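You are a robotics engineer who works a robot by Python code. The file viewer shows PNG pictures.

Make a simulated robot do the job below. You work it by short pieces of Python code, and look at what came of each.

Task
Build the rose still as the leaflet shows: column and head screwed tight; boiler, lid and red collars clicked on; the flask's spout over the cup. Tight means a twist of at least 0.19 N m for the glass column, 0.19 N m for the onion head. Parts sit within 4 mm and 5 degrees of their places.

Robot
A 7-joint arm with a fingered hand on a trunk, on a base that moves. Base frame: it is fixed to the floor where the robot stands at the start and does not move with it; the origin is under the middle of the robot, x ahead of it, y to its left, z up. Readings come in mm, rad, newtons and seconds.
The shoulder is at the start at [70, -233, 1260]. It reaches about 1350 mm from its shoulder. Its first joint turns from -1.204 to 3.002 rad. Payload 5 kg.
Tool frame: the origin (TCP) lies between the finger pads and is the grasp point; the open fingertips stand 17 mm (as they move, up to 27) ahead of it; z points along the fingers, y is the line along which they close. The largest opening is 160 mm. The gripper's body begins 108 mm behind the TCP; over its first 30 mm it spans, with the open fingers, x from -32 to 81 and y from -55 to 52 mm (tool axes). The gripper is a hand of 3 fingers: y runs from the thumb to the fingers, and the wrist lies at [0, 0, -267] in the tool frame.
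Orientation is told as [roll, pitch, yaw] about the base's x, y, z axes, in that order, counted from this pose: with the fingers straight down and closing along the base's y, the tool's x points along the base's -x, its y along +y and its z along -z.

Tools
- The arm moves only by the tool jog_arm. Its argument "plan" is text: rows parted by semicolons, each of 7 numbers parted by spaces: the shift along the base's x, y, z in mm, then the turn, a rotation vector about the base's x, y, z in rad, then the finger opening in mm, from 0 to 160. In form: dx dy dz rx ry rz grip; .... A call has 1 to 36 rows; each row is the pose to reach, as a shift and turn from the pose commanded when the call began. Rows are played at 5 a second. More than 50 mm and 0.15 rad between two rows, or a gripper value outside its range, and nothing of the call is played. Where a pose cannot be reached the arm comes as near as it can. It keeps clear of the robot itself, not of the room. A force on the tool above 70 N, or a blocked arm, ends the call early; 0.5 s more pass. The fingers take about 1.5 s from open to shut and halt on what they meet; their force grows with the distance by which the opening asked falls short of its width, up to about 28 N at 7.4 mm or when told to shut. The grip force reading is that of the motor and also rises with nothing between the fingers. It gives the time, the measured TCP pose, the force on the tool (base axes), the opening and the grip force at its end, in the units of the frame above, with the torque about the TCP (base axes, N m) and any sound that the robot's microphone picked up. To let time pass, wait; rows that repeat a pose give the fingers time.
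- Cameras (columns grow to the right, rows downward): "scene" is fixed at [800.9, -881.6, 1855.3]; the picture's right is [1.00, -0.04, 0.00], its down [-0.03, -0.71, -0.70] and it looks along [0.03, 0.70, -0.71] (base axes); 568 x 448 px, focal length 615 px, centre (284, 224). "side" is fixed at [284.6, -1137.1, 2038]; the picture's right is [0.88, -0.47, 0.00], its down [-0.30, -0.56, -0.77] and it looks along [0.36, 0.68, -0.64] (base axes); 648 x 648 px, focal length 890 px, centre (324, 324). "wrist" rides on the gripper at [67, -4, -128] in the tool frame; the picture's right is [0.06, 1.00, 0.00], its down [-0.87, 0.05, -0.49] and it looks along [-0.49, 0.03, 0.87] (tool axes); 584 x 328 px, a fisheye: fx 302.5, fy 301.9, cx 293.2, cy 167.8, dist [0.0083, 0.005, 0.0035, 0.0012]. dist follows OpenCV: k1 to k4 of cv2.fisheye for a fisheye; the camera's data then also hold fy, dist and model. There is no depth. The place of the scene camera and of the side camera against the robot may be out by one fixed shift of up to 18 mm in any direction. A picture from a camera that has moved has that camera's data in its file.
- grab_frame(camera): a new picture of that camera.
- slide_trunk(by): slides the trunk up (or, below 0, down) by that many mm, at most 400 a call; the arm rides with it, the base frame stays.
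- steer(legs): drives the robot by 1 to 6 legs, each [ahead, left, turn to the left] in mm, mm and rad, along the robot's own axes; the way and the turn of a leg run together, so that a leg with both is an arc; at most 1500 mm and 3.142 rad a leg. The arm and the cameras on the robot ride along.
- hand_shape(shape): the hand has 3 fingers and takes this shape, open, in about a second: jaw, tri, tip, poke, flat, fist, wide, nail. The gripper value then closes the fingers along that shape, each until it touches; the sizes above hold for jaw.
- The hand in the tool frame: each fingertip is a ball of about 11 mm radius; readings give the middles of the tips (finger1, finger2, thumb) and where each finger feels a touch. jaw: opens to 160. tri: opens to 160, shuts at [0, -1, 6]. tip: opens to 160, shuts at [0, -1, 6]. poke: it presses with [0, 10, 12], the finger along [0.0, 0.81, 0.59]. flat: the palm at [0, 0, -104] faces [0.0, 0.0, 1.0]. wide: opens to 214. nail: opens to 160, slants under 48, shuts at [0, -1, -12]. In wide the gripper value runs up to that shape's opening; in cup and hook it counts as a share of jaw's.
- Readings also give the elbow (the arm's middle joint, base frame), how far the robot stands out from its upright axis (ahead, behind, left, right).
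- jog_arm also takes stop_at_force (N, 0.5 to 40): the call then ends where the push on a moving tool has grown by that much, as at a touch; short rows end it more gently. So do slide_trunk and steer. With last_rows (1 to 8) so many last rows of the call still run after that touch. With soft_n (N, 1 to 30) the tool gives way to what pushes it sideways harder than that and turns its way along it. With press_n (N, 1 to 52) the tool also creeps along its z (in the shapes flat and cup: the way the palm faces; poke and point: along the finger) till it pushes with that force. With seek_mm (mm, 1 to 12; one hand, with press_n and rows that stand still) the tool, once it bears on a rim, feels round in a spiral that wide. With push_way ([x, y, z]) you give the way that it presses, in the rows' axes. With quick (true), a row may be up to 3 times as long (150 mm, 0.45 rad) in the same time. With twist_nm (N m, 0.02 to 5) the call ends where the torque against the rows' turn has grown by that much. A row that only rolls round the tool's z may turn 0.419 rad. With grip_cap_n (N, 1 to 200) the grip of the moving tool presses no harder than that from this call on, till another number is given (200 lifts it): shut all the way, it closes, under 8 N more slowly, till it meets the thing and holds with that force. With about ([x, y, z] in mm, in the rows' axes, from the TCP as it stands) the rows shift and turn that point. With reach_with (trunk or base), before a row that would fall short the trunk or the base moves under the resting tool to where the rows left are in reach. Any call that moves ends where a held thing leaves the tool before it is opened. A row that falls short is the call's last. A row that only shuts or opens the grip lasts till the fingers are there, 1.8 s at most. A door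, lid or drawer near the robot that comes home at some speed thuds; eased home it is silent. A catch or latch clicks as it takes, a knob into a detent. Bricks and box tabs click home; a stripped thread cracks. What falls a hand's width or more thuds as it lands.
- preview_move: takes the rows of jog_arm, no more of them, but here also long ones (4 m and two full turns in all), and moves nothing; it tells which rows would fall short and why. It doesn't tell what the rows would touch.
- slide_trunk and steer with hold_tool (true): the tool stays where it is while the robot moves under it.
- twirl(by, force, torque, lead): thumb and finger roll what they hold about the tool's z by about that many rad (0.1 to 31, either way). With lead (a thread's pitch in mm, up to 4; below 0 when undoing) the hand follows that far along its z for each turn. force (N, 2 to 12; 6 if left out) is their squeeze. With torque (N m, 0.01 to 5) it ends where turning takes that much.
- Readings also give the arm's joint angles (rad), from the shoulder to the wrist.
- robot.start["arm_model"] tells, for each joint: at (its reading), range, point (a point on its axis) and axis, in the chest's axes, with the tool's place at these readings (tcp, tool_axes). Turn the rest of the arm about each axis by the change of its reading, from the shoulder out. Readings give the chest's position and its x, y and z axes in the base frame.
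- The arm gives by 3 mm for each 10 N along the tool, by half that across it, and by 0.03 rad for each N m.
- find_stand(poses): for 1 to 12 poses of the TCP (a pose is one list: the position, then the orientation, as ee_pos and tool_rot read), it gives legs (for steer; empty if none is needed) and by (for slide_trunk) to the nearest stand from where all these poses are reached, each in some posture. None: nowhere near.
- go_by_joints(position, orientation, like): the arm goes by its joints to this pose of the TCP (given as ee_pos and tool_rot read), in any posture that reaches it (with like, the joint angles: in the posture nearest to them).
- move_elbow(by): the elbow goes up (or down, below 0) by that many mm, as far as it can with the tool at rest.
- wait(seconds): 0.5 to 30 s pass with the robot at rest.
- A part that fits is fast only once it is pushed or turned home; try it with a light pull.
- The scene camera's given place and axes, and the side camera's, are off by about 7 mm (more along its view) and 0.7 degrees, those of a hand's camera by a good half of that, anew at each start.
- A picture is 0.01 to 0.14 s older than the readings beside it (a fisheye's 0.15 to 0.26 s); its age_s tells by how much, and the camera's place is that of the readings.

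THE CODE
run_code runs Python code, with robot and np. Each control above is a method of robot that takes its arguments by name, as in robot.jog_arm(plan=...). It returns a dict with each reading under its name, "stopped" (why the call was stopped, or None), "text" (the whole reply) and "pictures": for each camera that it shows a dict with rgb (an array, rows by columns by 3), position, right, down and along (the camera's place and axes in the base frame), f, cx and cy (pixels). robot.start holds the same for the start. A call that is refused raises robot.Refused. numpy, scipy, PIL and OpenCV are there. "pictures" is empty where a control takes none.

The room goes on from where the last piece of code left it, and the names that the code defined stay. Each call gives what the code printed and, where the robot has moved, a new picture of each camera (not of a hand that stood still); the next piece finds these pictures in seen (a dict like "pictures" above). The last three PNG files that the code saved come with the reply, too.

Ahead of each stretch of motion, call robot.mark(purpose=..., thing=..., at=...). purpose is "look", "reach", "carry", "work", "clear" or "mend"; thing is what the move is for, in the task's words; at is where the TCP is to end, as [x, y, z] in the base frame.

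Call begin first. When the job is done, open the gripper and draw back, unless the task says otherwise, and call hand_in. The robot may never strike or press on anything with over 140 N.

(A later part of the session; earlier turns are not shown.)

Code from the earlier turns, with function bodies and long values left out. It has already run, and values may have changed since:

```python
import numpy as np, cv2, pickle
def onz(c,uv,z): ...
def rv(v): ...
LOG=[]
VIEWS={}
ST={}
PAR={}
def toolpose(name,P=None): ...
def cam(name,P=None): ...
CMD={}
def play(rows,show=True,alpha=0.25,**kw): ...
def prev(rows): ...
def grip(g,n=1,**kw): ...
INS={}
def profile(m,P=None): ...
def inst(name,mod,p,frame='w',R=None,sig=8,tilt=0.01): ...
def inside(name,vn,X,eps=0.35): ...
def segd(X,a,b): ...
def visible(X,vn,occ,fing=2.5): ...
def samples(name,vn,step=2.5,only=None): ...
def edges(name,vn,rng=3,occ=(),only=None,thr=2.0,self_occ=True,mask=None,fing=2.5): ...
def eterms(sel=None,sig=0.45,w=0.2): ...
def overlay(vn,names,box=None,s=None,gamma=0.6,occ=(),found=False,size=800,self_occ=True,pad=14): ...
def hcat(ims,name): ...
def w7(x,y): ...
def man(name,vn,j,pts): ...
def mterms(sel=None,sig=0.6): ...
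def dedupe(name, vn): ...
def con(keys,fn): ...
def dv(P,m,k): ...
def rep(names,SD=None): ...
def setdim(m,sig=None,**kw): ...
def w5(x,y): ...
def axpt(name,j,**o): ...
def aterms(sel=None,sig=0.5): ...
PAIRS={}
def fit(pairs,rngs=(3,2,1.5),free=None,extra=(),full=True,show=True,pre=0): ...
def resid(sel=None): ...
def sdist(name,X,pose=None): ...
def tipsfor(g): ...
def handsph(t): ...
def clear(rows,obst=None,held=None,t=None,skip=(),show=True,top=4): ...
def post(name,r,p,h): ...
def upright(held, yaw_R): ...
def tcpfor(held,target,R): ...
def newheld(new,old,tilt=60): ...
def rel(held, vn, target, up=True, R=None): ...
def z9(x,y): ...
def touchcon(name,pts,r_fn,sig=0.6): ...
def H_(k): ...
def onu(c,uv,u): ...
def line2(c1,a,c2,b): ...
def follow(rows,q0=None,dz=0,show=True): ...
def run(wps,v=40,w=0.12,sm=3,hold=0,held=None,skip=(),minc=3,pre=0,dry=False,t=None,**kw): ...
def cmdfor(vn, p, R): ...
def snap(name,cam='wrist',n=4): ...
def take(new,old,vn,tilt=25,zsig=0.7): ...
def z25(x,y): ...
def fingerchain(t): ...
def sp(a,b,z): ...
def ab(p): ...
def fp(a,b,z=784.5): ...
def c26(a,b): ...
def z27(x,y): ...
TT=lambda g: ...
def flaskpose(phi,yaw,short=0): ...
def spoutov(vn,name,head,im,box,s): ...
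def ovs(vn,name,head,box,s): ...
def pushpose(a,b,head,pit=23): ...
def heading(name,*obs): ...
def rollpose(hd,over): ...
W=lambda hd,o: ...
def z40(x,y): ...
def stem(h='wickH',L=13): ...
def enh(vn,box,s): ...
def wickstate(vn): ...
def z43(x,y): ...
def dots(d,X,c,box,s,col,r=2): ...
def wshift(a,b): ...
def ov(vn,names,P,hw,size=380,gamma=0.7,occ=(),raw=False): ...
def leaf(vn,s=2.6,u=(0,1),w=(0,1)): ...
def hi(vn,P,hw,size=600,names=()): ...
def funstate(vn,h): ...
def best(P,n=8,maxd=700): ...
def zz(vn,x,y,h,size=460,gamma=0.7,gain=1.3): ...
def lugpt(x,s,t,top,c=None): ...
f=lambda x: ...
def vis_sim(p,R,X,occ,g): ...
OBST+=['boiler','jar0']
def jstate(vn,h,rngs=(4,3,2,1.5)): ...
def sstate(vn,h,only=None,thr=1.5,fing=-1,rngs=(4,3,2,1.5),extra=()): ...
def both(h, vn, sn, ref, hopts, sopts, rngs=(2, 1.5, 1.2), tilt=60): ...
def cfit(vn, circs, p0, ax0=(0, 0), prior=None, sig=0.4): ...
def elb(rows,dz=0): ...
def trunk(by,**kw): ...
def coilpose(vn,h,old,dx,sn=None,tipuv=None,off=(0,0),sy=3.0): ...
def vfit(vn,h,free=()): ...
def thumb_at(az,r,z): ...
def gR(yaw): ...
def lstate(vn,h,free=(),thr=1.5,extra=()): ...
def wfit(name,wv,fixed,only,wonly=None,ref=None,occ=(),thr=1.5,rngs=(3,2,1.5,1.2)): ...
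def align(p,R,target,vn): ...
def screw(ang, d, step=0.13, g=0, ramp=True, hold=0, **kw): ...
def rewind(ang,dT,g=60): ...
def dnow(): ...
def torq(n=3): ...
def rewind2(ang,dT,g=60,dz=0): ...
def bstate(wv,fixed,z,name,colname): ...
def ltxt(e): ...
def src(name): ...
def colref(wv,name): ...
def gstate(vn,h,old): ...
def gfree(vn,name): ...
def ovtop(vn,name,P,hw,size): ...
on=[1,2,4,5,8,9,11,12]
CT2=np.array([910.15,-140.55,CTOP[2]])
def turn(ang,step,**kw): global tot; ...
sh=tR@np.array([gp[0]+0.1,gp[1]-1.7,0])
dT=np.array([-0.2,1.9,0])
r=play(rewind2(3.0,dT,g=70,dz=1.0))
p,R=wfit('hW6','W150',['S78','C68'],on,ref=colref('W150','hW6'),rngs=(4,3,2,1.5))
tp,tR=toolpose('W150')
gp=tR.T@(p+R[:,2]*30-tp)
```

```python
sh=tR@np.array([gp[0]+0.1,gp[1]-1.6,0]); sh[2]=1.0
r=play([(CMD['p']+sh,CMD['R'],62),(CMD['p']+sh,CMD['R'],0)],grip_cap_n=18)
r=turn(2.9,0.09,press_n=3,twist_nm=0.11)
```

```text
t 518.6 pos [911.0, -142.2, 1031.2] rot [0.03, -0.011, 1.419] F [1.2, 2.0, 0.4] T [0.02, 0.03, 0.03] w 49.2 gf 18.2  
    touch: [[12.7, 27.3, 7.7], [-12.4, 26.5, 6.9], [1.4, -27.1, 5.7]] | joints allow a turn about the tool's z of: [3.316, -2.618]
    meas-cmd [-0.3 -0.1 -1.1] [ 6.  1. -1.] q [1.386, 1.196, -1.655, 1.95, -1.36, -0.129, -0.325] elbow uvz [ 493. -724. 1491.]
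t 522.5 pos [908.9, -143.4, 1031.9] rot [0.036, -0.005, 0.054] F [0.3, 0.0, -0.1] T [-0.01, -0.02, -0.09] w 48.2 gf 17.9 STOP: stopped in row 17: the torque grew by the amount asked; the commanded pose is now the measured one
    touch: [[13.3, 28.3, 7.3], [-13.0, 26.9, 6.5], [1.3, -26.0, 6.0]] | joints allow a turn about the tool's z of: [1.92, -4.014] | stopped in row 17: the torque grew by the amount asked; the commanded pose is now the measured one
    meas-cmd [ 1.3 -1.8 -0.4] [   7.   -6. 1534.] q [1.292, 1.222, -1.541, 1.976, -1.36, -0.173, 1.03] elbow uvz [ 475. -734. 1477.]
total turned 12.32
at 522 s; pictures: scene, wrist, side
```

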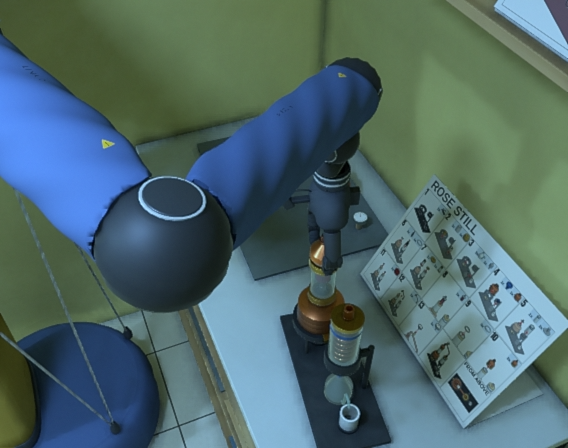

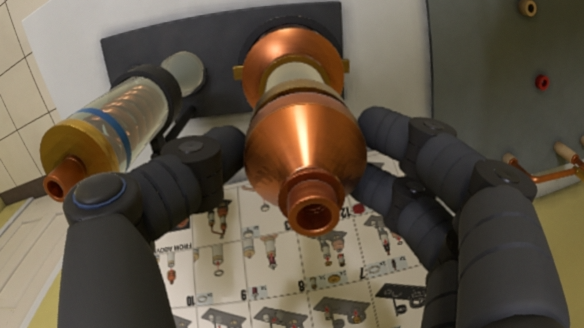

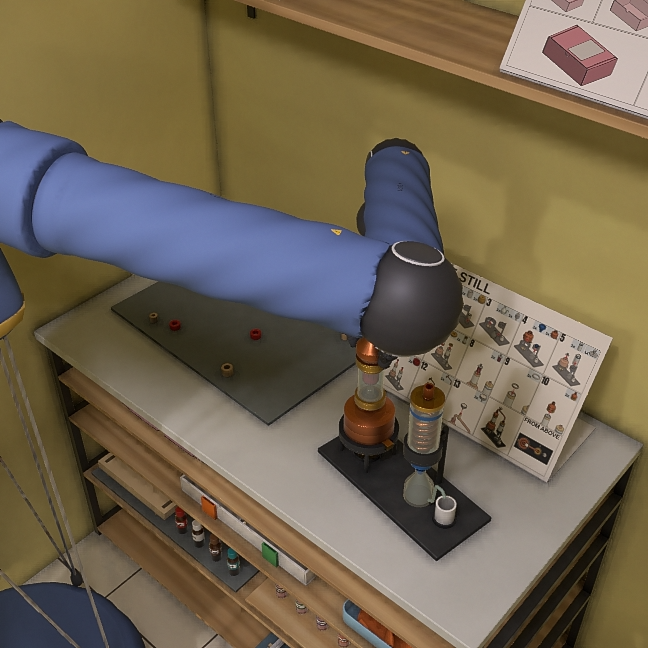

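```python
r=turn(0.17,0.028,twist_nm=0.45)
t=torq(3)
```

```text
t 524.9 pos [908.5, -143.6, 1032.0] rot [0.037, -0.009, -0.103] F [-2.0, -0.6, 0.0] T [-0.03, -0.03, 0.27] w 48.1 gf 18.4  
    touch: [[13.2, 27.1, 7.8], [-13.2, 27.4, 6.3], [0.2, -26.6, 6.1]] | joints allow a turn about the tool's z of: [1.745, -4.189]
    meas-cmd [-0.1 -0.2  0.1] [ 1. -4. 13.] q [1.281, 1.223, -1.529, 1.981, -1.36, -0.183, 1.189] elbow uvz [ 474. -728. 1472.]
total turned 12.48
Tz [0.28, 0.28, 0.27] mean 0.277 F [-2.2, -1.4, 0.3]
at 526 s; pictures: scene, wrist, side
```

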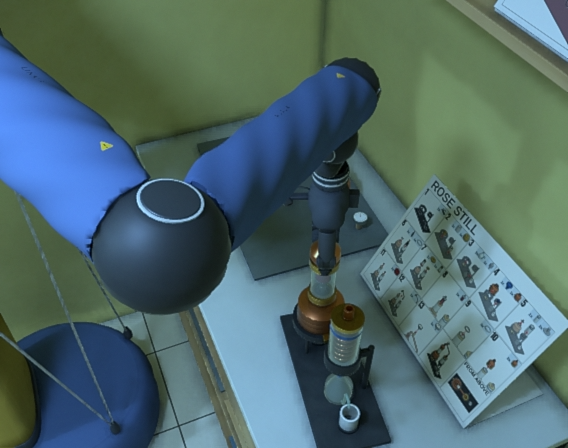

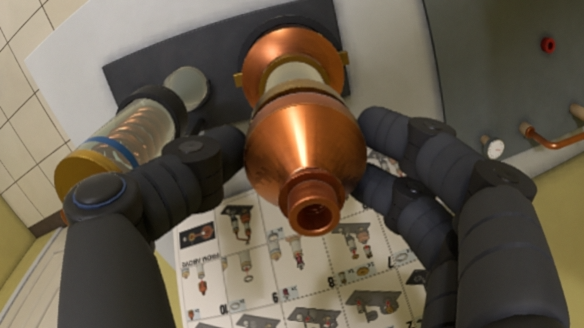

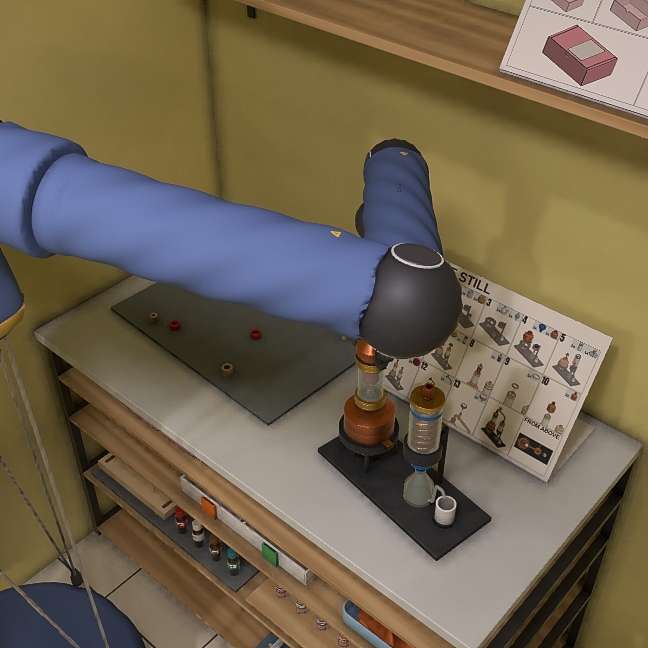

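```python
for n in ['play','go','run','mkrows','screw','dnow','grip','clear','snap','wfit','fit','ov','torq','align','cmdfor']:
    try:
        print(src(n))
    except Exception as e:
        print(n,'ERR',e)
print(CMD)
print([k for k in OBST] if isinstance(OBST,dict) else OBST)
```

```text
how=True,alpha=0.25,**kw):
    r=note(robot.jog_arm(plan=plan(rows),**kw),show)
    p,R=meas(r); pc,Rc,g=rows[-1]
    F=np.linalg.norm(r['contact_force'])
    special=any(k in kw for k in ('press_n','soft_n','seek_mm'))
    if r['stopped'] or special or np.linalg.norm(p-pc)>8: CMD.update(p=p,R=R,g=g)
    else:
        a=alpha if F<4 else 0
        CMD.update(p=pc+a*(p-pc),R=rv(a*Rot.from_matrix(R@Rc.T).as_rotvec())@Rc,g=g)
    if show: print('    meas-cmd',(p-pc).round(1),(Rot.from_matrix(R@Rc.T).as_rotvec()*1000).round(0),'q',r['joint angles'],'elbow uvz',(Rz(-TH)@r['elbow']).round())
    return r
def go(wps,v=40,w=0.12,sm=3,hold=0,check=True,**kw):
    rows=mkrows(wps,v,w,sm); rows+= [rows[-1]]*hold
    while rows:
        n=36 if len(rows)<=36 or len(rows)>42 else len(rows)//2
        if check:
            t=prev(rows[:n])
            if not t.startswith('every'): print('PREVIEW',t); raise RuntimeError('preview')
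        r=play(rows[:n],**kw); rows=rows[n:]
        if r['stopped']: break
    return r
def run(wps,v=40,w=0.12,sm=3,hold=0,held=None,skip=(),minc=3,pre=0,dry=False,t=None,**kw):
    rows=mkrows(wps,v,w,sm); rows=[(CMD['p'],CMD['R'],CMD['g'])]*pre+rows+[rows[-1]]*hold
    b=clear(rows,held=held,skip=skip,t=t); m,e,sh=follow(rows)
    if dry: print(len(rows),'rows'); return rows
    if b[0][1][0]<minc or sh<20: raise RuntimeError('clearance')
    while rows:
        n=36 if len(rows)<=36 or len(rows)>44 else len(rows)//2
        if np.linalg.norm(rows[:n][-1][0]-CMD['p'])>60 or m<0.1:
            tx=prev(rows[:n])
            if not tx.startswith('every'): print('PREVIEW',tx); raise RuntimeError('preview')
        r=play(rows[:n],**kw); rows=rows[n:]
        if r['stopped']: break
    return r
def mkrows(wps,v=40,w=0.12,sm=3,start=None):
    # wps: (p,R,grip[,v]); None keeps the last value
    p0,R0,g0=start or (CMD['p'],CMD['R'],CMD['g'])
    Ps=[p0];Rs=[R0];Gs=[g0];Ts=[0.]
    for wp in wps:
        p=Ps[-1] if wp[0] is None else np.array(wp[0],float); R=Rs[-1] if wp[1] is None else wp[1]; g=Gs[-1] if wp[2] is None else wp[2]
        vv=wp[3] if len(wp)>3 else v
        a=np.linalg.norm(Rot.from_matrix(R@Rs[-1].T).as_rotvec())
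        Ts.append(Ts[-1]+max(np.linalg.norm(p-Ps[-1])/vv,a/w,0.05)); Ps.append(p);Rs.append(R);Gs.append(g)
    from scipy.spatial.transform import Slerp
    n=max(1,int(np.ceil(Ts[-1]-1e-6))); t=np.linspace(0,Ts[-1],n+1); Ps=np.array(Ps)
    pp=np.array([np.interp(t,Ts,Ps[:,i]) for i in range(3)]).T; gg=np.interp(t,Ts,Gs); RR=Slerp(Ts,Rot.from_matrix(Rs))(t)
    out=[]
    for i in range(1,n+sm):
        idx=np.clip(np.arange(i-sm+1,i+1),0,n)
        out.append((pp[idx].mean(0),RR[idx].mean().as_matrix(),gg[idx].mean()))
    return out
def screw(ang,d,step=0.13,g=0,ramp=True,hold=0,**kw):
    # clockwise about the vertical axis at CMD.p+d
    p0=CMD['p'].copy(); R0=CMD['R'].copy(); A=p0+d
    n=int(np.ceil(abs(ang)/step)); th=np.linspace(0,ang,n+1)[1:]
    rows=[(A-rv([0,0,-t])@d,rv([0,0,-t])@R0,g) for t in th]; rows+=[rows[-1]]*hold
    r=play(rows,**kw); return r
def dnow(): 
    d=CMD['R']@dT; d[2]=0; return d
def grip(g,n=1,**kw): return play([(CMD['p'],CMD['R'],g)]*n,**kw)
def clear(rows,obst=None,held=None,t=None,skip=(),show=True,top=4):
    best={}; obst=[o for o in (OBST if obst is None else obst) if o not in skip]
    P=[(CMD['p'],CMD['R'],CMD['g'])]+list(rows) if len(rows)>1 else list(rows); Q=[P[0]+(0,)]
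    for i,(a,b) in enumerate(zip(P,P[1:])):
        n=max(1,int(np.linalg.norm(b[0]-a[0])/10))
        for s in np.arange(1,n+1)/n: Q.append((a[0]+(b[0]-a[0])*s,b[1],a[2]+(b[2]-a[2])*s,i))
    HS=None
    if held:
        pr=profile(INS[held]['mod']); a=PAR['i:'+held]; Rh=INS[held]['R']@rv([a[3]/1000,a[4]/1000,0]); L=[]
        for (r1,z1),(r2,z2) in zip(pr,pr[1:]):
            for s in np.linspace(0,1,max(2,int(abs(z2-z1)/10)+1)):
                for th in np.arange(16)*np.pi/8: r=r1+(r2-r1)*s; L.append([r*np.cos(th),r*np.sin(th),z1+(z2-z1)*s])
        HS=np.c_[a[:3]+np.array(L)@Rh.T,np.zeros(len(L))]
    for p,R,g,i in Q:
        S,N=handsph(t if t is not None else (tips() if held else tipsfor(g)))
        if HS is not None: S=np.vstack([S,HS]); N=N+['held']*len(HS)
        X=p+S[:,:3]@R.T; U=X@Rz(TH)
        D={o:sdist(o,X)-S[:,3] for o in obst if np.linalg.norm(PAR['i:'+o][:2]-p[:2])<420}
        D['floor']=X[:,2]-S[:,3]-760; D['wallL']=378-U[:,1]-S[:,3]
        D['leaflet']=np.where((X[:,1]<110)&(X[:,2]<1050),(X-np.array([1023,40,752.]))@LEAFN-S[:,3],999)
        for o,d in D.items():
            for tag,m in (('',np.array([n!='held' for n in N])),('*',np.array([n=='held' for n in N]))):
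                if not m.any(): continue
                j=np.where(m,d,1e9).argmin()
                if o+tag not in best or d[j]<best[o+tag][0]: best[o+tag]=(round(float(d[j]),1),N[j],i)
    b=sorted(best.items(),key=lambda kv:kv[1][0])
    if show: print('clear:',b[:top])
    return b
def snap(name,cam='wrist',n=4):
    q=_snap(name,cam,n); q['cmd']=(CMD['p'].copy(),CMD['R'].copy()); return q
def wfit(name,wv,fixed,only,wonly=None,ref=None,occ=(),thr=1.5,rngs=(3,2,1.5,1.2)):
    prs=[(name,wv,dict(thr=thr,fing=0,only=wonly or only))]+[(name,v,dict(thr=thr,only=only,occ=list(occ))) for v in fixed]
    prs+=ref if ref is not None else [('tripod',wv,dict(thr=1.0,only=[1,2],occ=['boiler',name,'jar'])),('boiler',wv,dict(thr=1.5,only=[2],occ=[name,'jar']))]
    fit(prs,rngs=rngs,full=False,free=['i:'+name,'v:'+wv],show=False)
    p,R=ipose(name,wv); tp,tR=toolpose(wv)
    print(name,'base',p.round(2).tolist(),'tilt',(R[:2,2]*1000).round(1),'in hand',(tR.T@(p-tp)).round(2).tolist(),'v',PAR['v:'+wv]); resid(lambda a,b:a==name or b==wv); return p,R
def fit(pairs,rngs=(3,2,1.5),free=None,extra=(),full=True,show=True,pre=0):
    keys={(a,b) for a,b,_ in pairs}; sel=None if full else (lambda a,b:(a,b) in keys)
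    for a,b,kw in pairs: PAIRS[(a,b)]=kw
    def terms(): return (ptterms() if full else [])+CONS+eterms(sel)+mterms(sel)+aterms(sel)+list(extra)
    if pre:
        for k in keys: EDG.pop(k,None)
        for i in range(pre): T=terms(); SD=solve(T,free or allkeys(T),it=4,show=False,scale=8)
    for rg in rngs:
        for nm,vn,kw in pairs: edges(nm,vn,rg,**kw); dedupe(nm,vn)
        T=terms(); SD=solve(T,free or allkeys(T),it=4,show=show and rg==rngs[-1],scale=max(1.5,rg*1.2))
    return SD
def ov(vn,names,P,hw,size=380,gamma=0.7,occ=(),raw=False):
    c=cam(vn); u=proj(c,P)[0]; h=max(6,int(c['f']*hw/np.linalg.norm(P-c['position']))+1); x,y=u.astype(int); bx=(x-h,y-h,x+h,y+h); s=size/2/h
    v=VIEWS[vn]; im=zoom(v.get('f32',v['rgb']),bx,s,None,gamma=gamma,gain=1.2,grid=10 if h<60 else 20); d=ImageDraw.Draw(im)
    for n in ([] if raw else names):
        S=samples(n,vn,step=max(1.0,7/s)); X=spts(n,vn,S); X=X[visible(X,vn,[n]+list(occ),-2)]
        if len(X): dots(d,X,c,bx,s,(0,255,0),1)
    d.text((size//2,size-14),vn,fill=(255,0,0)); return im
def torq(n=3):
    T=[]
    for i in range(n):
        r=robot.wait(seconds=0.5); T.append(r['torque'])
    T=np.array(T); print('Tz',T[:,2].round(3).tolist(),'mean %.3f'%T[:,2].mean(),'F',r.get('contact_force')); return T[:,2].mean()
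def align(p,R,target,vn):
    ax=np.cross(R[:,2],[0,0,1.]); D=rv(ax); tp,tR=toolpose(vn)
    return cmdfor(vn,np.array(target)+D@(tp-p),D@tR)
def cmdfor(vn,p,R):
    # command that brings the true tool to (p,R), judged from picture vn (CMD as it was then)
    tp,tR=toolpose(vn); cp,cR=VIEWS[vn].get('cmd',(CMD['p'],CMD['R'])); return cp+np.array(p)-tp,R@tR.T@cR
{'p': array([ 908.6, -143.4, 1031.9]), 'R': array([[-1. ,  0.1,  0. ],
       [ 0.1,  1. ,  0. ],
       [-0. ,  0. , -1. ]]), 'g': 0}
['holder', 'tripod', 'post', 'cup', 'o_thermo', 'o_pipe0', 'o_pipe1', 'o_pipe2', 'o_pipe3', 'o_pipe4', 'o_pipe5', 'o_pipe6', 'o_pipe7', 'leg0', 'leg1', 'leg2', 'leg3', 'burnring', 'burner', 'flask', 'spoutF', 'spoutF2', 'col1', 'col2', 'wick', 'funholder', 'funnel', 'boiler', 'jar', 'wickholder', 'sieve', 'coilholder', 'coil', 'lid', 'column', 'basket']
at 526 s; pictures: none, as the robot has not moved
```

```python
print(src('inst')); print(src('colref')); print(src('handsph')); print(src('sdist')); print(src('follow')); print(src('note'))
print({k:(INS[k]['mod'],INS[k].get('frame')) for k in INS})
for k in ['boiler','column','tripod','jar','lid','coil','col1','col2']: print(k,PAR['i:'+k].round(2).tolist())
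for m in ['boiler','head2','collar']:
    print(m,np.round(profile(m),1).tolist())
```

```text
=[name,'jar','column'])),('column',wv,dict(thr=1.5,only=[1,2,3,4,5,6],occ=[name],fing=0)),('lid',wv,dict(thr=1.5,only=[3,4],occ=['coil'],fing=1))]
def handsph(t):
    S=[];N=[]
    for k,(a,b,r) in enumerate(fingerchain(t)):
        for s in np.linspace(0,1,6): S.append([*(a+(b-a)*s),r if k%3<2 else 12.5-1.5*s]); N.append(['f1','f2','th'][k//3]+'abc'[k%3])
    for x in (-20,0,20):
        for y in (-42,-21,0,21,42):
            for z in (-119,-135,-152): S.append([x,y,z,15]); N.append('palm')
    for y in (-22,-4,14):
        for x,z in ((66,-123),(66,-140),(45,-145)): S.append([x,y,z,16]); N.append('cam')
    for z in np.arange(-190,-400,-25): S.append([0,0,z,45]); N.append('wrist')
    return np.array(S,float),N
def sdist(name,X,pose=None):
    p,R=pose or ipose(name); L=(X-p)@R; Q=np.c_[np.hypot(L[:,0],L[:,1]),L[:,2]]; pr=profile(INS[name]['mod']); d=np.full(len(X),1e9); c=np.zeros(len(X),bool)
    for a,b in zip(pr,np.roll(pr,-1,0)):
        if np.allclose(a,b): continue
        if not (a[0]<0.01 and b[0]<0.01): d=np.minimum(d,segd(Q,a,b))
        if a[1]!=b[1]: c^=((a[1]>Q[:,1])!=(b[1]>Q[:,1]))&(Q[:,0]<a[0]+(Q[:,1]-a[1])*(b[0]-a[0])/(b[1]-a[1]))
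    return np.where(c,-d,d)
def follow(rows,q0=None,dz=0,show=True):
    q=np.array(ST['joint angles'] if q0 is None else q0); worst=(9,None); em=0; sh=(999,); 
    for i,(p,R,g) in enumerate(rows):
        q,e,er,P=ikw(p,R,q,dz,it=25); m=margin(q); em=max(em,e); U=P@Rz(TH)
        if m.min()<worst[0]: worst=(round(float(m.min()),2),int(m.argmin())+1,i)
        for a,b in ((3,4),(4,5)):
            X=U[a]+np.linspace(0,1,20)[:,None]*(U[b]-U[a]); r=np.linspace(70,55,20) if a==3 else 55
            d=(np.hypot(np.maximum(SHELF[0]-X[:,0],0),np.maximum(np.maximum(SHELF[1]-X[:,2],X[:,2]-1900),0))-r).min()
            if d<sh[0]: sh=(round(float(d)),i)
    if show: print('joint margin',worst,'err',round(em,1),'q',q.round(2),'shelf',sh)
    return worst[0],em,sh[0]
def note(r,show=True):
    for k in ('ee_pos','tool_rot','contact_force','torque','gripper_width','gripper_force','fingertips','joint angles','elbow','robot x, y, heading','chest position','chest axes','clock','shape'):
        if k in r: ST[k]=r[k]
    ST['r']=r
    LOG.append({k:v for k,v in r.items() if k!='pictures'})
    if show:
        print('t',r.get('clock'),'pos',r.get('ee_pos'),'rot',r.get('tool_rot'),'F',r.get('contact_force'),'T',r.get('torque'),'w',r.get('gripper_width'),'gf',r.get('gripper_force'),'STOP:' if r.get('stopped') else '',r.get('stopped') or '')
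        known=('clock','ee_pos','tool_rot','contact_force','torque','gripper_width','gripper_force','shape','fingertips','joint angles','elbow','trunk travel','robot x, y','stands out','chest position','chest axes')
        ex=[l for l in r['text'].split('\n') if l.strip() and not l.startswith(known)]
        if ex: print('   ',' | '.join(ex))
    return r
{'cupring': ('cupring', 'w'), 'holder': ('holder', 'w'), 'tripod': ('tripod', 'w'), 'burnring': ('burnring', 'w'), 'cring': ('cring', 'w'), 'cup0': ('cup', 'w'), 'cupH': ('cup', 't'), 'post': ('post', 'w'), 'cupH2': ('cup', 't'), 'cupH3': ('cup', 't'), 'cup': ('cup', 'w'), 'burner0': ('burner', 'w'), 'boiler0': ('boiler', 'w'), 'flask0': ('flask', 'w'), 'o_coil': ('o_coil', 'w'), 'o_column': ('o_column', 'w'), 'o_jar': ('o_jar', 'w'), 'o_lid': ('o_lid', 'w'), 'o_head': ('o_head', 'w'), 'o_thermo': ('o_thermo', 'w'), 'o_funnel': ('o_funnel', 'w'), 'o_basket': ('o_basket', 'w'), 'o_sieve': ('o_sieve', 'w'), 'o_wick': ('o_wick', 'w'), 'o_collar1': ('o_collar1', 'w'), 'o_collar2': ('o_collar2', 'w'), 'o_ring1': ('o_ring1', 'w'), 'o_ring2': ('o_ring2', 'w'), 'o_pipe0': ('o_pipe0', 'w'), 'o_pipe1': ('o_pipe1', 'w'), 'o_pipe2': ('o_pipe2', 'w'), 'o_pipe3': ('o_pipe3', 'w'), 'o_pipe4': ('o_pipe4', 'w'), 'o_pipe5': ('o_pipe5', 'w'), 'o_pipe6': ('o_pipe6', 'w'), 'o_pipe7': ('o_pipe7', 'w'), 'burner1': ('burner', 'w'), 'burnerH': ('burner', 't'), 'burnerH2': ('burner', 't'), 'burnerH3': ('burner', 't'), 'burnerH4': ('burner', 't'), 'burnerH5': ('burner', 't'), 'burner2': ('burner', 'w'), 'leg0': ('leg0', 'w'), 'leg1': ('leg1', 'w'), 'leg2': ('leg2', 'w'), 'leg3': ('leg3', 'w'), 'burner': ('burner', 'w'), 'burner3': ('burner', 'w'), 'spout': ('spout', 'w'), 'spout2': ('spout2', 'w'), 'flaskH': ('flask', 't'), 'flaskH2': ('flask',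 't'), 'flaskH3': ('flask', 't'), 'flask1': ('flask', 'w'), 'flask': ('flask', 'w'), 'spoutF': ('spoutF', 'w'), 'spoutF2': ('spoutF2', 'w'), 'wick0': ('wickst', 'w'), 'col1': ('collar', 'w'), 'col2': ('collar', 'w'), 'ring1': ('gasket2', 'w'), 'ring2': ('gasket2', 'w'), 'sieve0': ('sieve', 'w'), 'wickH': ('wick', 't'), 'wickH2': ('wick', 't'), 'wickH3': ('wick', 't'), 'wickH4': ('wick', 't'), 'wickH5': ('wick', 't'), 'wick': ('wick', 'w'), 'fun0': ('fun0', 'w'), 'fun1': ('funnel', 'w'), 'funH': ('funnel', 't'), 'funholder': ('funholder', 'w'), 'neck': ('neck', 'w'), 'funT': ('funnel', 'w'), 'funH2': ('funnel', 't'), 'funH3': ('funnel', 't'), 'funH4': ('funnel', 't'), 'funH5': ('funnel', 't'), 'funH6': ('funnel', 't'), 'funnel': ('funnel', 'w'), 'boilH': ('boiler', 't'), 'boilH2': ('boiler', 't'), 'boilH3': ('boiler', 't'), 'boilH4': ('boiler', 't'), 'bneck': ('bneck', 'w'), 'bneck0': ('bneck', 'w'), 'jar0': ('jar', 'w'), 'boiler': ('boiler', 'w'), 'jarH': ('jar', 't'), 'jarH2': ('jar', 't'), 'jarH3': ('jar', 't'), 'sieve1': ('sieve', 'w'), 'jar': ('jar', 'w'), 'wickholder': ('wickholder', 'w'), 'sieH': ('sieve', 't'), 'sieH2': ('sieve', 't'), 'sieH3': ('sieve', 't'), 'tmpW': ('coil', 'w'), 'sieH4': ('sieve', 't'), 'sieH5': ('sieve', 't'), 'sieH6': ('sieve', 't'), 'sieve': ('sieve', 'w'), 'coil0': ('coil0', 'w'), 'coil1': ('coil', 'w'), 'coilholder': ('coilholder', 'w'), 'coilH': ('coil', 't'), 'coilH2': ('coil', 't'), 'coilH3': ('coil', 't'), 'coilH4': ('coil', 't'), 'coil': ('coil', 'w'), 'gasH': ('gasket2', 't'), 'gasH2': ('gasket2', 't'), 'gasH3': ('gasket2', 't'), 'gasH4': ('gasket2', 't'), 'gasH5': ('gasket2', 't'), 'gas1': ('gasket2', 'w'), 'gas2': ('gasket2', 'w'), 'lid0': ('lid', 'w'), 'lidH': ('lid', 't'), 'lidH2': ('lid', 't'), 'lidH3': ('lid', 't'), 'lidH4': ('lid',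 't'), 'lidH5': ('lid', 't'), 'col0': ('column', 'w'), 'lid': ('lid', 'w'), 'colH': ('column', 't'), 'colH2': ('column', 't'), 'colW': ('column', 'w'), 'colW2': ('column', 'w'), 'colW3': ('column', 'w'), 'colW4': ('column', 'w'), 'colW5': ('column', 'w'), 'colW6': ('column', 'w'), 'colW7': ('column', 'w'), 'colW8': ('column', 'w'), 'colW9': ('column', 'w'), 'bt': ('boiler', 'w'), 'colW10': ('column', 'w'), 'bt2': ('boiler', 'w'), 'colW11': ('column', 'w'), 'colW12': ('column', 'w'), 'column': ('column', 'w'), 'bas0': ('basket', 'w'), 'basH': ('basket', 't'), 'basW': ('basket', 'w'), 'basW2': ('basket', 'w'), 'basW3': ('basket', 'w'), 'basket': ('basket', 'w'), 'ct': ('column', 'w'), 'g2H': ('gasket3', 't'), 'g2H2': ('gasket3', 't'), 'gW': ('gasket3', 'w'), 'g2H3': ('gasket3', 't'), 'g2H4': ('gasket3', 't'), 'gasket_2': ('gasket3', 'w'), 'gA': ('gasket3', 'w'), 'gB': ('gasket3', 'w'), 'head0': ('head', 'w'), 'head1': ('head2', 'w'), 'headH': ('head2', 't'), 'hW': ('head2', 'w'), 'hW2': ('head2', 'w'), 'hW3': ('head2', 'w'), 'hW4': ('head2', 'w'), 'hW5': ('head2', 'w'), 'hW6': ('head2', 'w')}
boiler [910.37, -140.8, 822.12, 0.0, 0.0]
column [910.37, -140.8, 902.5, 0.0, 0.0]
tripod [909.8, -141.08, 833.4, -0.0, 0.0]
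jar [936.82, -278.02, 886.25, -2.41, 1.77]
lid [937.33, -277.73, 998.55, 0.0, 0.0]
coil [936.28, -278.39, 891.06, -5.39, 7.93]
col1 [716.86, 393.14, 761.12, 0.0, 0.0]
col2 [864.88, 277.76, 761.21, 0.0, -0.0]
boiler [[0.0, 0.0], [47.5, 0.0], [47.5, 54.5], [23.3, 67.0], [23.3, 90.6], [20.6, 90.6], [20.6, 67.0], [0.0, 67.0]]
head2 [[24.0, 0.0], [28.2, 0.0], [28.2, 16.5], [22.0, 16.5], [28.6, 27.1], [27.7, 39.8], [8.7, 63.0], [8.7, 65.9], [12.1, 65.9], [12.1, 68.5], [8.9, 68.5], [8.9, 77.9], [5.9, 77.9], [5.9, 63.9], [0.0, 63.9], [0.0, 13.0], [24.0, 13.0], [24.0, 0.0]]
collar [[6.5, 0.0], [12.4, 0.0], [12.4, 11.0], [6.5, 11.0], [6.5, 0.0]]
at 526 s; pictures: none, as the robot has not moved
```

```python
snap('S79','side',4); snap('C69','scene',4); snap('W151','wrist',4)
from PIL import Image
Image.fromarray(VIEWS['S79']['rgb']).resize((1296,1296),Image.LANCZOS).save('s.png')
Image.fromarray(VIEWS['W151']['rgb']).resize((1168,656),Image.LANCZOS).save('w.png')
print(src('leaf'))
im=leaf('S16',3.2)
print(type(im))
if im is not None: im.save('leaf.png')
```

```text
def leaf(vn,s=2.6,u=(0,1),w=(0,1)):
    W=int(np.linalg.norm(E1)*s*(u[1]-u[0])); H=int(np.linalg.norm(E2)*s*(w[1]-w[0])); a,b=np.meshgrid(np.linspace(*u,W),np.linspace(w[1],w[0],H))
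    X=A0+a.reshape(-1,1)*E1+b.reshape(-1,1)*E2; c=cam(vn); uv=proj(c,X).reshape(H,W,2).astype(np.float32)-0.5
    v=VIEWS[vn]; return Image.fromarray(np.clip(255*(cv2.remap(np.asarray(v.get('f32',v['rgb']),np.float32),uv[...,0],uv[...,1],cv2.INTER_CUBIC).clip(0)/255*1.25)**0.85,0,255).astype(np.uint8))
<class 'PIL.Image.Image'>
at 526 s; pictures: s.png, w.png, leaf.png
```

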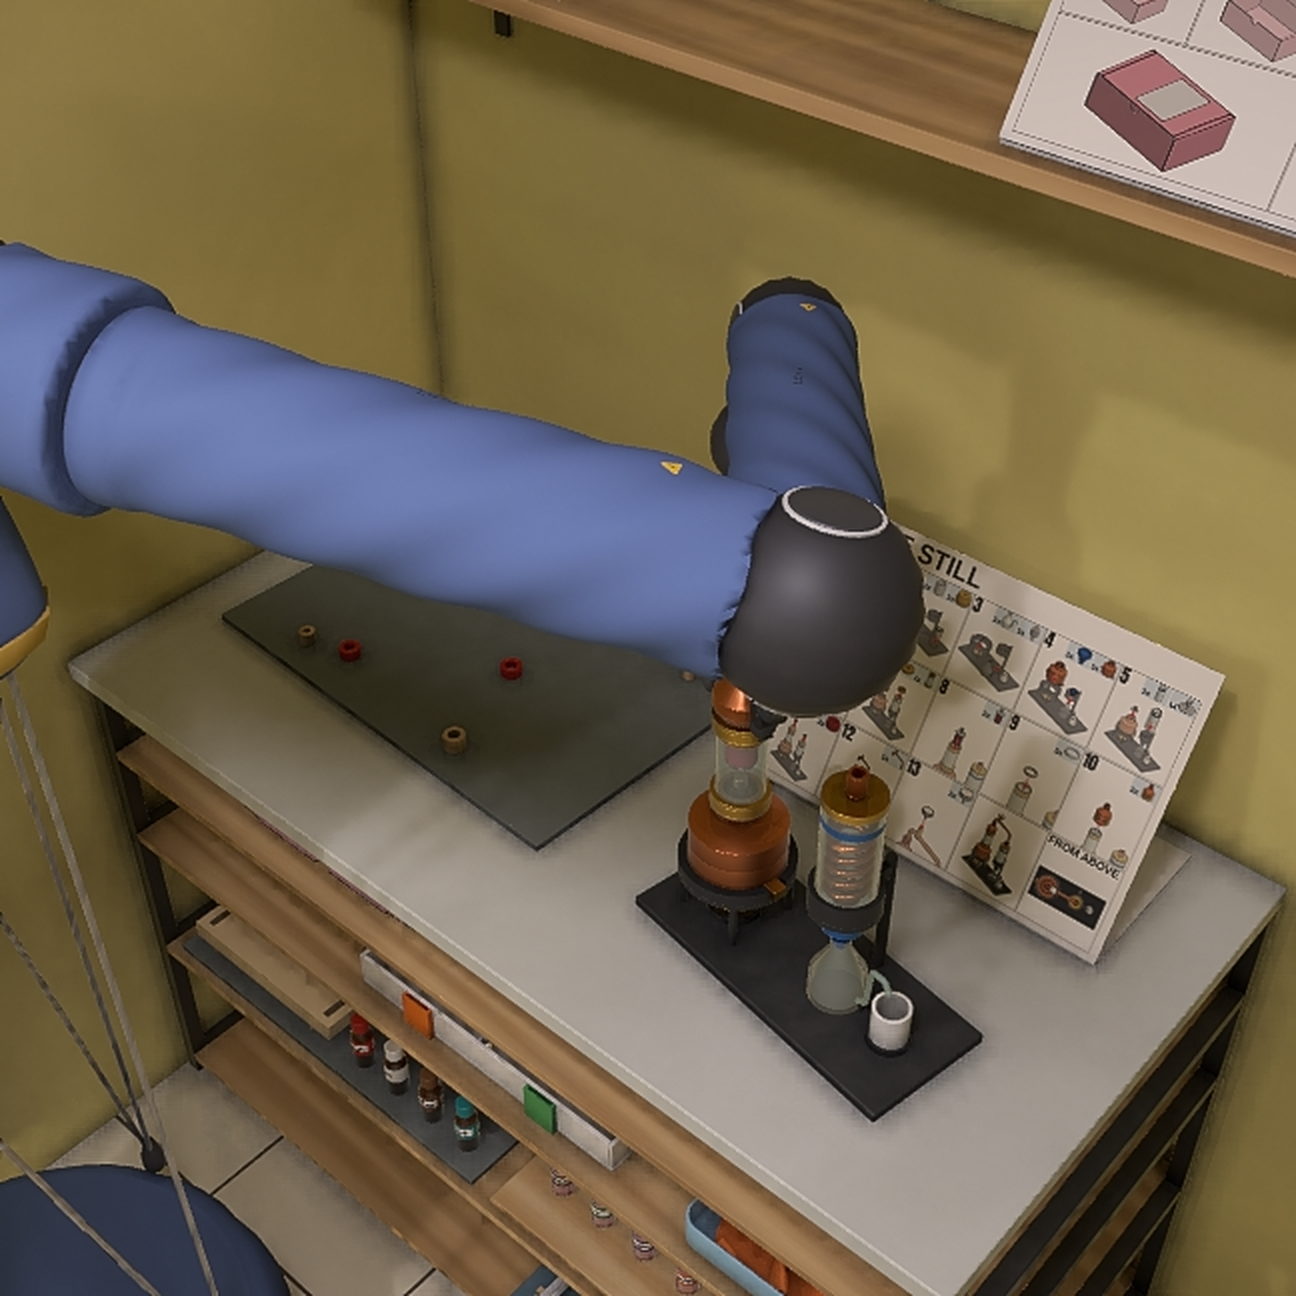

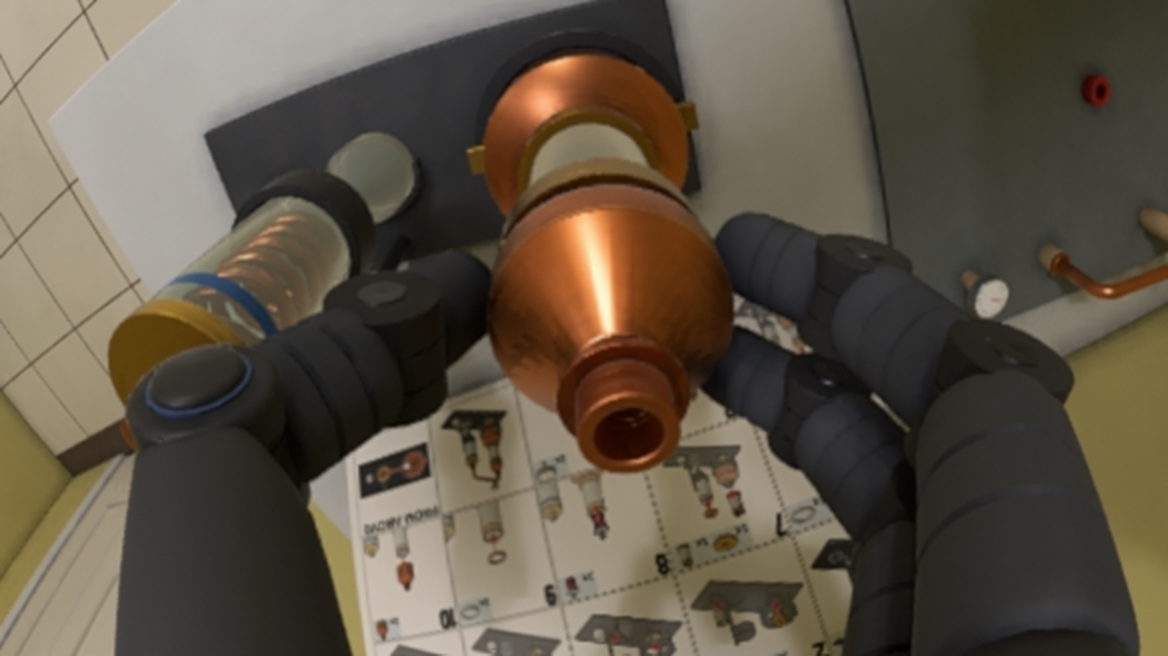

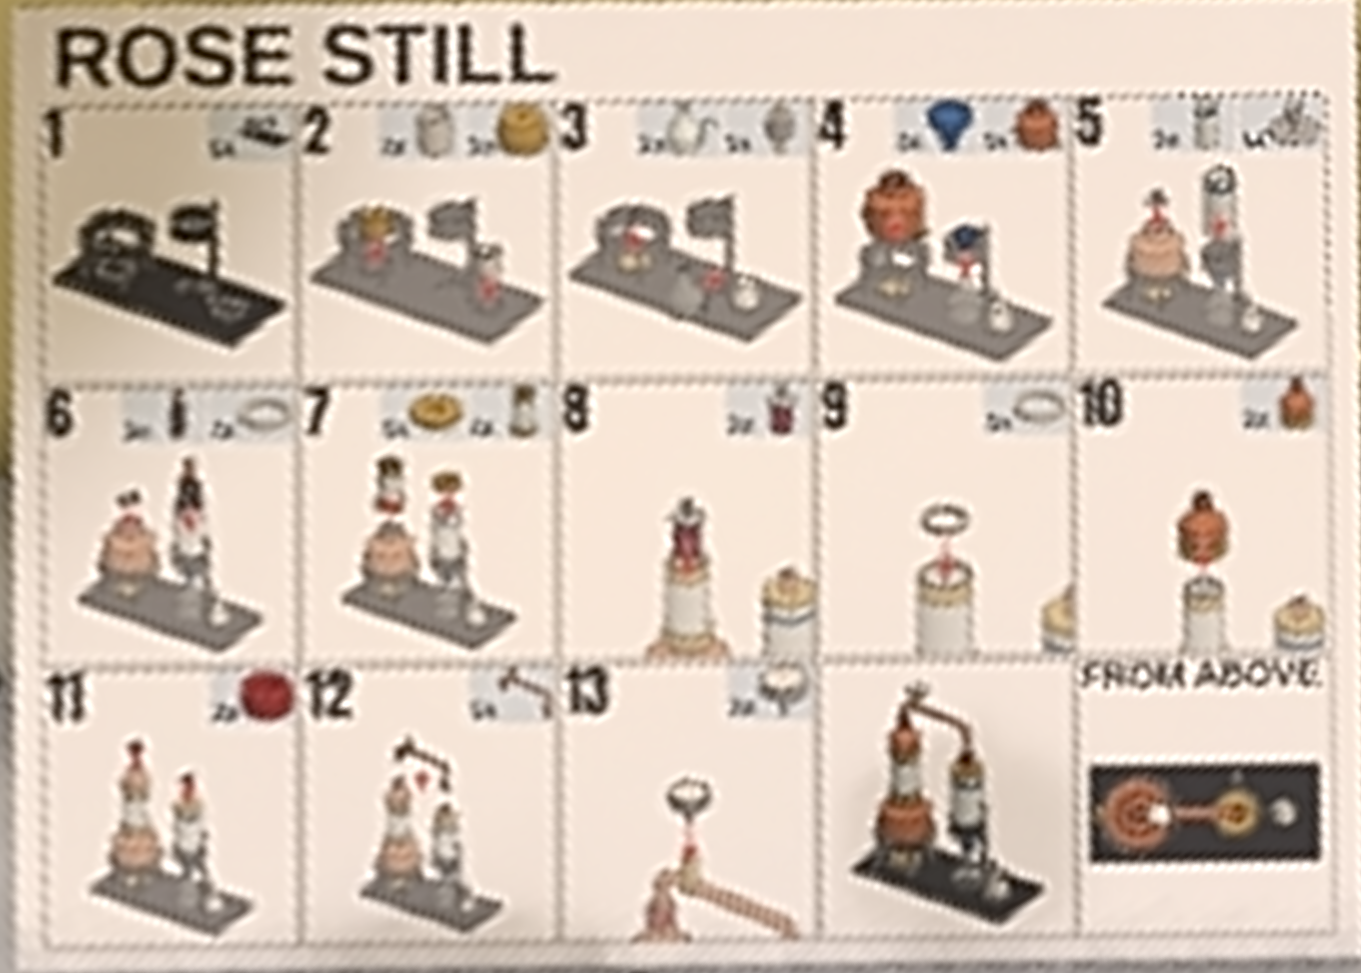

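```python
p0=CMD['p'].copy(); R0=CMD['R'].copy(); d=dnow(); A=p0+d
SEAT0=(p0.copy(),R0.copy())
robot.mark(purpose='work',thing='boiler',at=(p0+[0,0,30]).tolist())
def pose_back(t,dz): return (A-rv([0,0,t])@d+[0,0,dz],rv([0,0,t])@R0,0)
rows=[pose_back(0.02,0),pose_back(0.04,0.5),pose_back(0.043,2),pose_back(0.043,4),pose_back(0.043,7)]+[pose_back(0.043,z) for z in (11,16,21,26,30)]
print(prev(rows))
r=play(rows,stop_at_force=14)
snap('W152','wrist',4); snap('S80','side',4); snap('C70','scene',4)
P=np.array([910.4,-140.8,850])
hcat([ov('W151',[],P,75,size=500,raw=True),ov('W152',[],P,75,size=500,raw=True),ov('S80',[],P,75,size=500,raw=True)],'a.png')
```

```text
every row is in reach
fingertips at the last pose, as now bent (base frame): [[897.0, -107.0, 1055.0], [927.0, -109.0, 1055.0], [907.0, -179.0, 1054.0]]
t 529.0 pos [909.6, -141.8, 1060.3] rot [0.034, -0.007, -0.064] F [-0.4, 0.1, -7.3] T [0.0, 0.05, -0.01] w 47.3 gf 18.4  
    touch: [[12.5, 27.2, 6.8], [-12.8, 27.0, 7.4], [1.7, -26.5, 6.0]] | joints allow a turn about the tool's z of: [1.745, -4.189]
    meas-cmd [ 0.9  1.6 -1.6] [-2. -2.  9.] q [1.456, 1.23, -1.679, 2.009, -1.356, -0.127, 1.183] elbow uvz [ 476. -733. 1508.]
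at 529 s; pictures: scene, wrist, side, a.png
```

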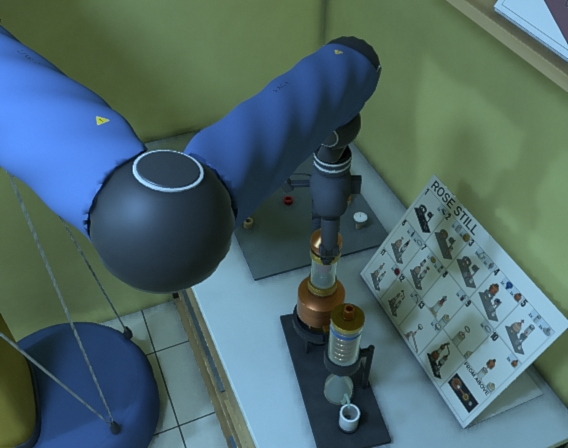

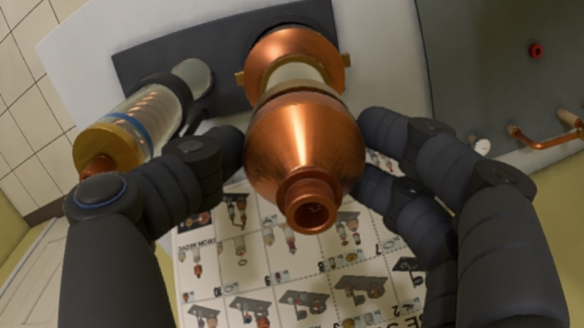

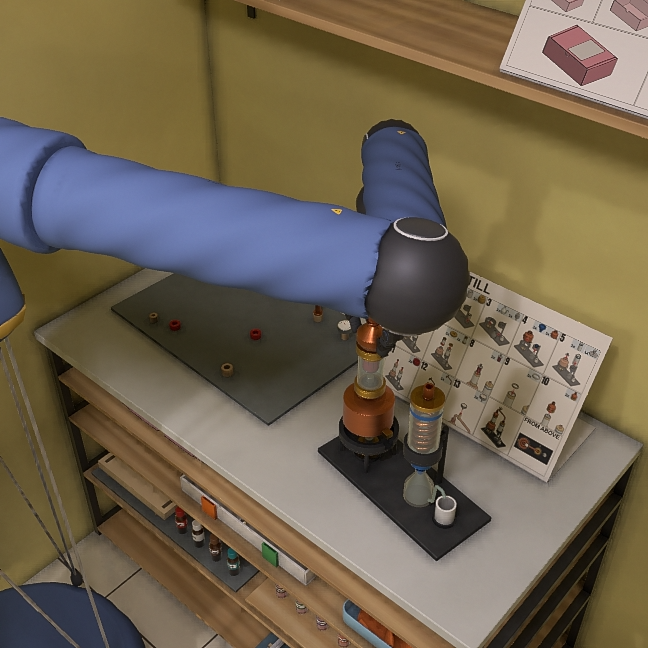

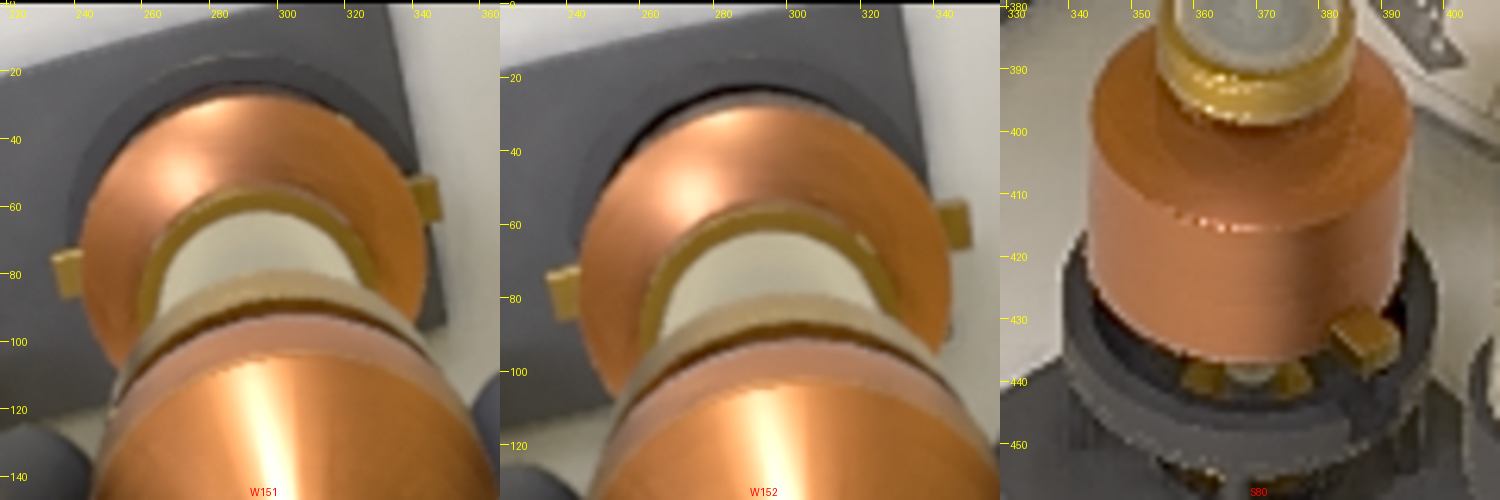

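```python
print(src('wfit')[:50]); print(src('inst'))
def lugyaw(vn,z):
    im=np.asarray(VIEWS[vn].get('f32',VIEWS[vn]['rgb']),float)
    out=[]
    for (x0,x1,y0,y1) in ((228,243,68,92),(339,354,47,71)):
        s=im[y0:y1,x0:x1]; R_,G_,B_=s[...,0],s[...,1],s[...,2]
        w=np.clip((G_-B_-15)/25,0,1)*(G_/R_>0.68)
        yy,xx=np.mgrid[y0:y1,x0:x1]; uv=np.array([(w*xx).sum()/w.sum()+0.5,(w*yy).sum()/w.sum()+0.5])
        out.append(onz(cam(vn),uv,z))
    d=out[1]-out[0]; d=np.ravel(d); print(vn,np.round(out,1).tolist(),'yaw',np.degrees(np.arctan2(d[1],d[0]))-90)
inst('bt3','boiler',[910.4,-140.8,850.5],tilt=30) if False else None
lugyaw('W151',833); lugyaw('W152',861)
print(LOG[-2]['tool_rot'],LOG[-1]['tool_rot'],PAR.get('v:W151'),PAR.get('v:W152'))
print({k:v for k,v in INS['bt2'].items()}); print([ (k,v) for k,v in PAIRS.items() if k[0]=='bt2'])
```

```text
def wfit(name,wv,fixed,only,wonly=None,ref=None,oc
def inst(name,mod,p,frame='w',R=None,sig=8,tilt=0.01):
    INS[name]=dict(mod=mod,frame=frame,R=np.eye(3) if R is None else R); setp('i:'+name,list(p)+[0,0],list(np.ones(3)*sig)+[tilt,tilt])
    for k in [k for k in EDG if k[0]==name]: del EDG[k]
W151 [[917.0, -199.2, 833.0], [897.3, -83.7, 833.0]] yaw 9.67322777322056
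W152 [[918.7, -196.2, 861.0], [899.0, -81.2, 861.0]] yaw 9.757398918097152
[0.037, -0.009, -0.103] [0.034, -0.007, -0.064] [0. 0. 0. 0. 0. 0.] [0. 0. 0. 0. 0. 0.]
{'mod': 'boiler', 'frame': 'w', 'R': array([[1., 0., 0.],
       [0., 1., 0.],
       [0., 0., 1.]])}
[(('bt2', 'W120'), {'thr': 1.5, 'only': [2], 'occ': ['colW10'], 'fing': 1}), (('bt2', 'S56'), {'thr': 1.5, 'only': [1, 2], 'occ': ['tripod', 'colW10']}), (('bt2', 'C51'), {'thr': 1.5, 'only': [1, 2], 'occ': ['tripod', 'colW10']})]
at 529 s; pictures: none, as the robot has not moved
```

```python
inst('head','head2',CT2+[0,0,-11.4])
if 'head' not in OBST: OBST.append('head')
inst('hL','head2',CT2+[0,1,-11.4+28],tilt=20)
inst('cL','column',[910.4,-140.8,902.5+28],tilt=20)
inst('bt3','boiler',[910.4,-140.8,850.3],tilt=10)
prs=[('bt3','W152',dict(thr=1.5,only=[2],occ=['cL','hL'],fing=1)),('bt3','S80',dict(thr=1.5,only=[1,2],occ=['tripod','cL'])),('bt3','C70',dict(thr=1.5,only=[1,2],occ=['tripod','cL','jar','lid'])),
     ('tripod','W152',dict(thr=1.0,only=[1,2],occ=['bt3','cL','hL','jar'])),('lid','W152',dict(thr=1.5,only=[3,4],occ=['coil'],fing=1))]
fit(prs,rngs=(4,3,2,1.5,1.2),full=False,free=['i:bt3','v:W152'],show=False)
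print(PAR['i:bt3'].round(2).tolist(),PAR['v:W152'].round(2).tolist()); resid(lambda a,b:a=='bt3' or b=='W152')
P=np.array([910.4,-140.8,865])
hcat([ov(v,['bt3','tripod'],P,75,size=500,occ=['bt3','cL','hL']) for v in ('W152','S80','C70')],'a.png')
```

```text
[909.1, -138.21, 851.5, -2.22, 9.64] [-0.74, 0.47, -0.29, 0.15, -0.35, -0.12]
bt3/W152 n67/72 0.44; bt3/S80 n90/100 0.28; bt3/C70 n59/72 0.38; tripod/W152 n32/91 0.47; lid/W152 n52/82 0.33;
at 529 s; pictures: a.png
```

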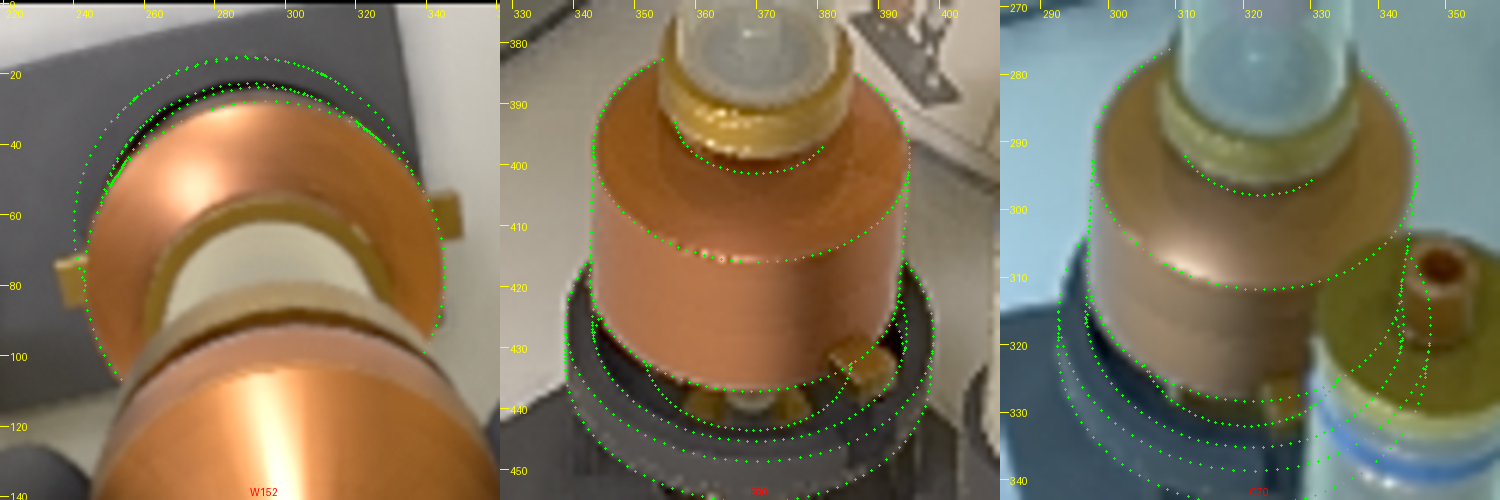

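```python
c=CMD['p'].copy(); cR=CMD['R'].copy(); d=dnow()
mp=np.array(ST['ee_pos']); print('meas-CMD',mp-c)
A=c+d+np.array([1.1,-2.6,0])+0.0*(mp-c)
t=0.018
R1=rv([0,0,t])@cR; p1=A-rv([0,0,t])@d
robot.mark(purpose='mend',thing='boiler',at=(p1+[0,0,-29]).tolist())
rows=[(c+(p1-c)*0.6+[0,0,-4],rv([0,0,0.6*t])@cR,0)]+[(p1+[0,0,-z],R1,0) for z in (9,13,16,18.5,21,23,25,27,29,31,32.5)]
r=play(rows,stop_at_force=4.5)
snap('W153','wrist',4); snap('S81','side',4)
P=np.array([910.4,-140.8,850])
hcat([ov('W153',['boiler'],P,75,size=500,occ=['column','head']),ov('S81',['boiler'],P,75,size=500,occ=['tripod','column']),ov('S79',[],P,75,size=500,raw=True)],'a.png')
```

```text
meas-CMD [ 0.9  1.6 -1.6]
t 531.9 pos [911.5, -145.6, 1032.5] rot [0.037, -0.012, -0.049] F [-0.2, 0.7, -6.0] T [-0.06, 0.01, -0.01] w 47.3 gf 17.9 STOP: stopped in row 12: the force on the tool changed by as much as was asked; the commanded pose now lies on the row's line, as far along as the tool got
    touch: [[12.6, 27.1, 7.2], [-12.9, 26.2, 6.6], [1.1, -27.8, 6.2]] | joints allow a turn about the tool's z of: [1.745, -4.014] | stopped in row 12: the force on the tool changed by as much as was asked; the commanded pose now lies on the row's line, as far along as the tool got
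    meas-cmd [1.7 0.4 3.1] [ 1. -7.  6.] q [1.412, 1.227, -1.686, 1.988, -1.312, -0.159, 1.145] elbow uvz [ 479. -731. 1500.]
at 532 s; pictures: scene, wrist, side, a.png
```

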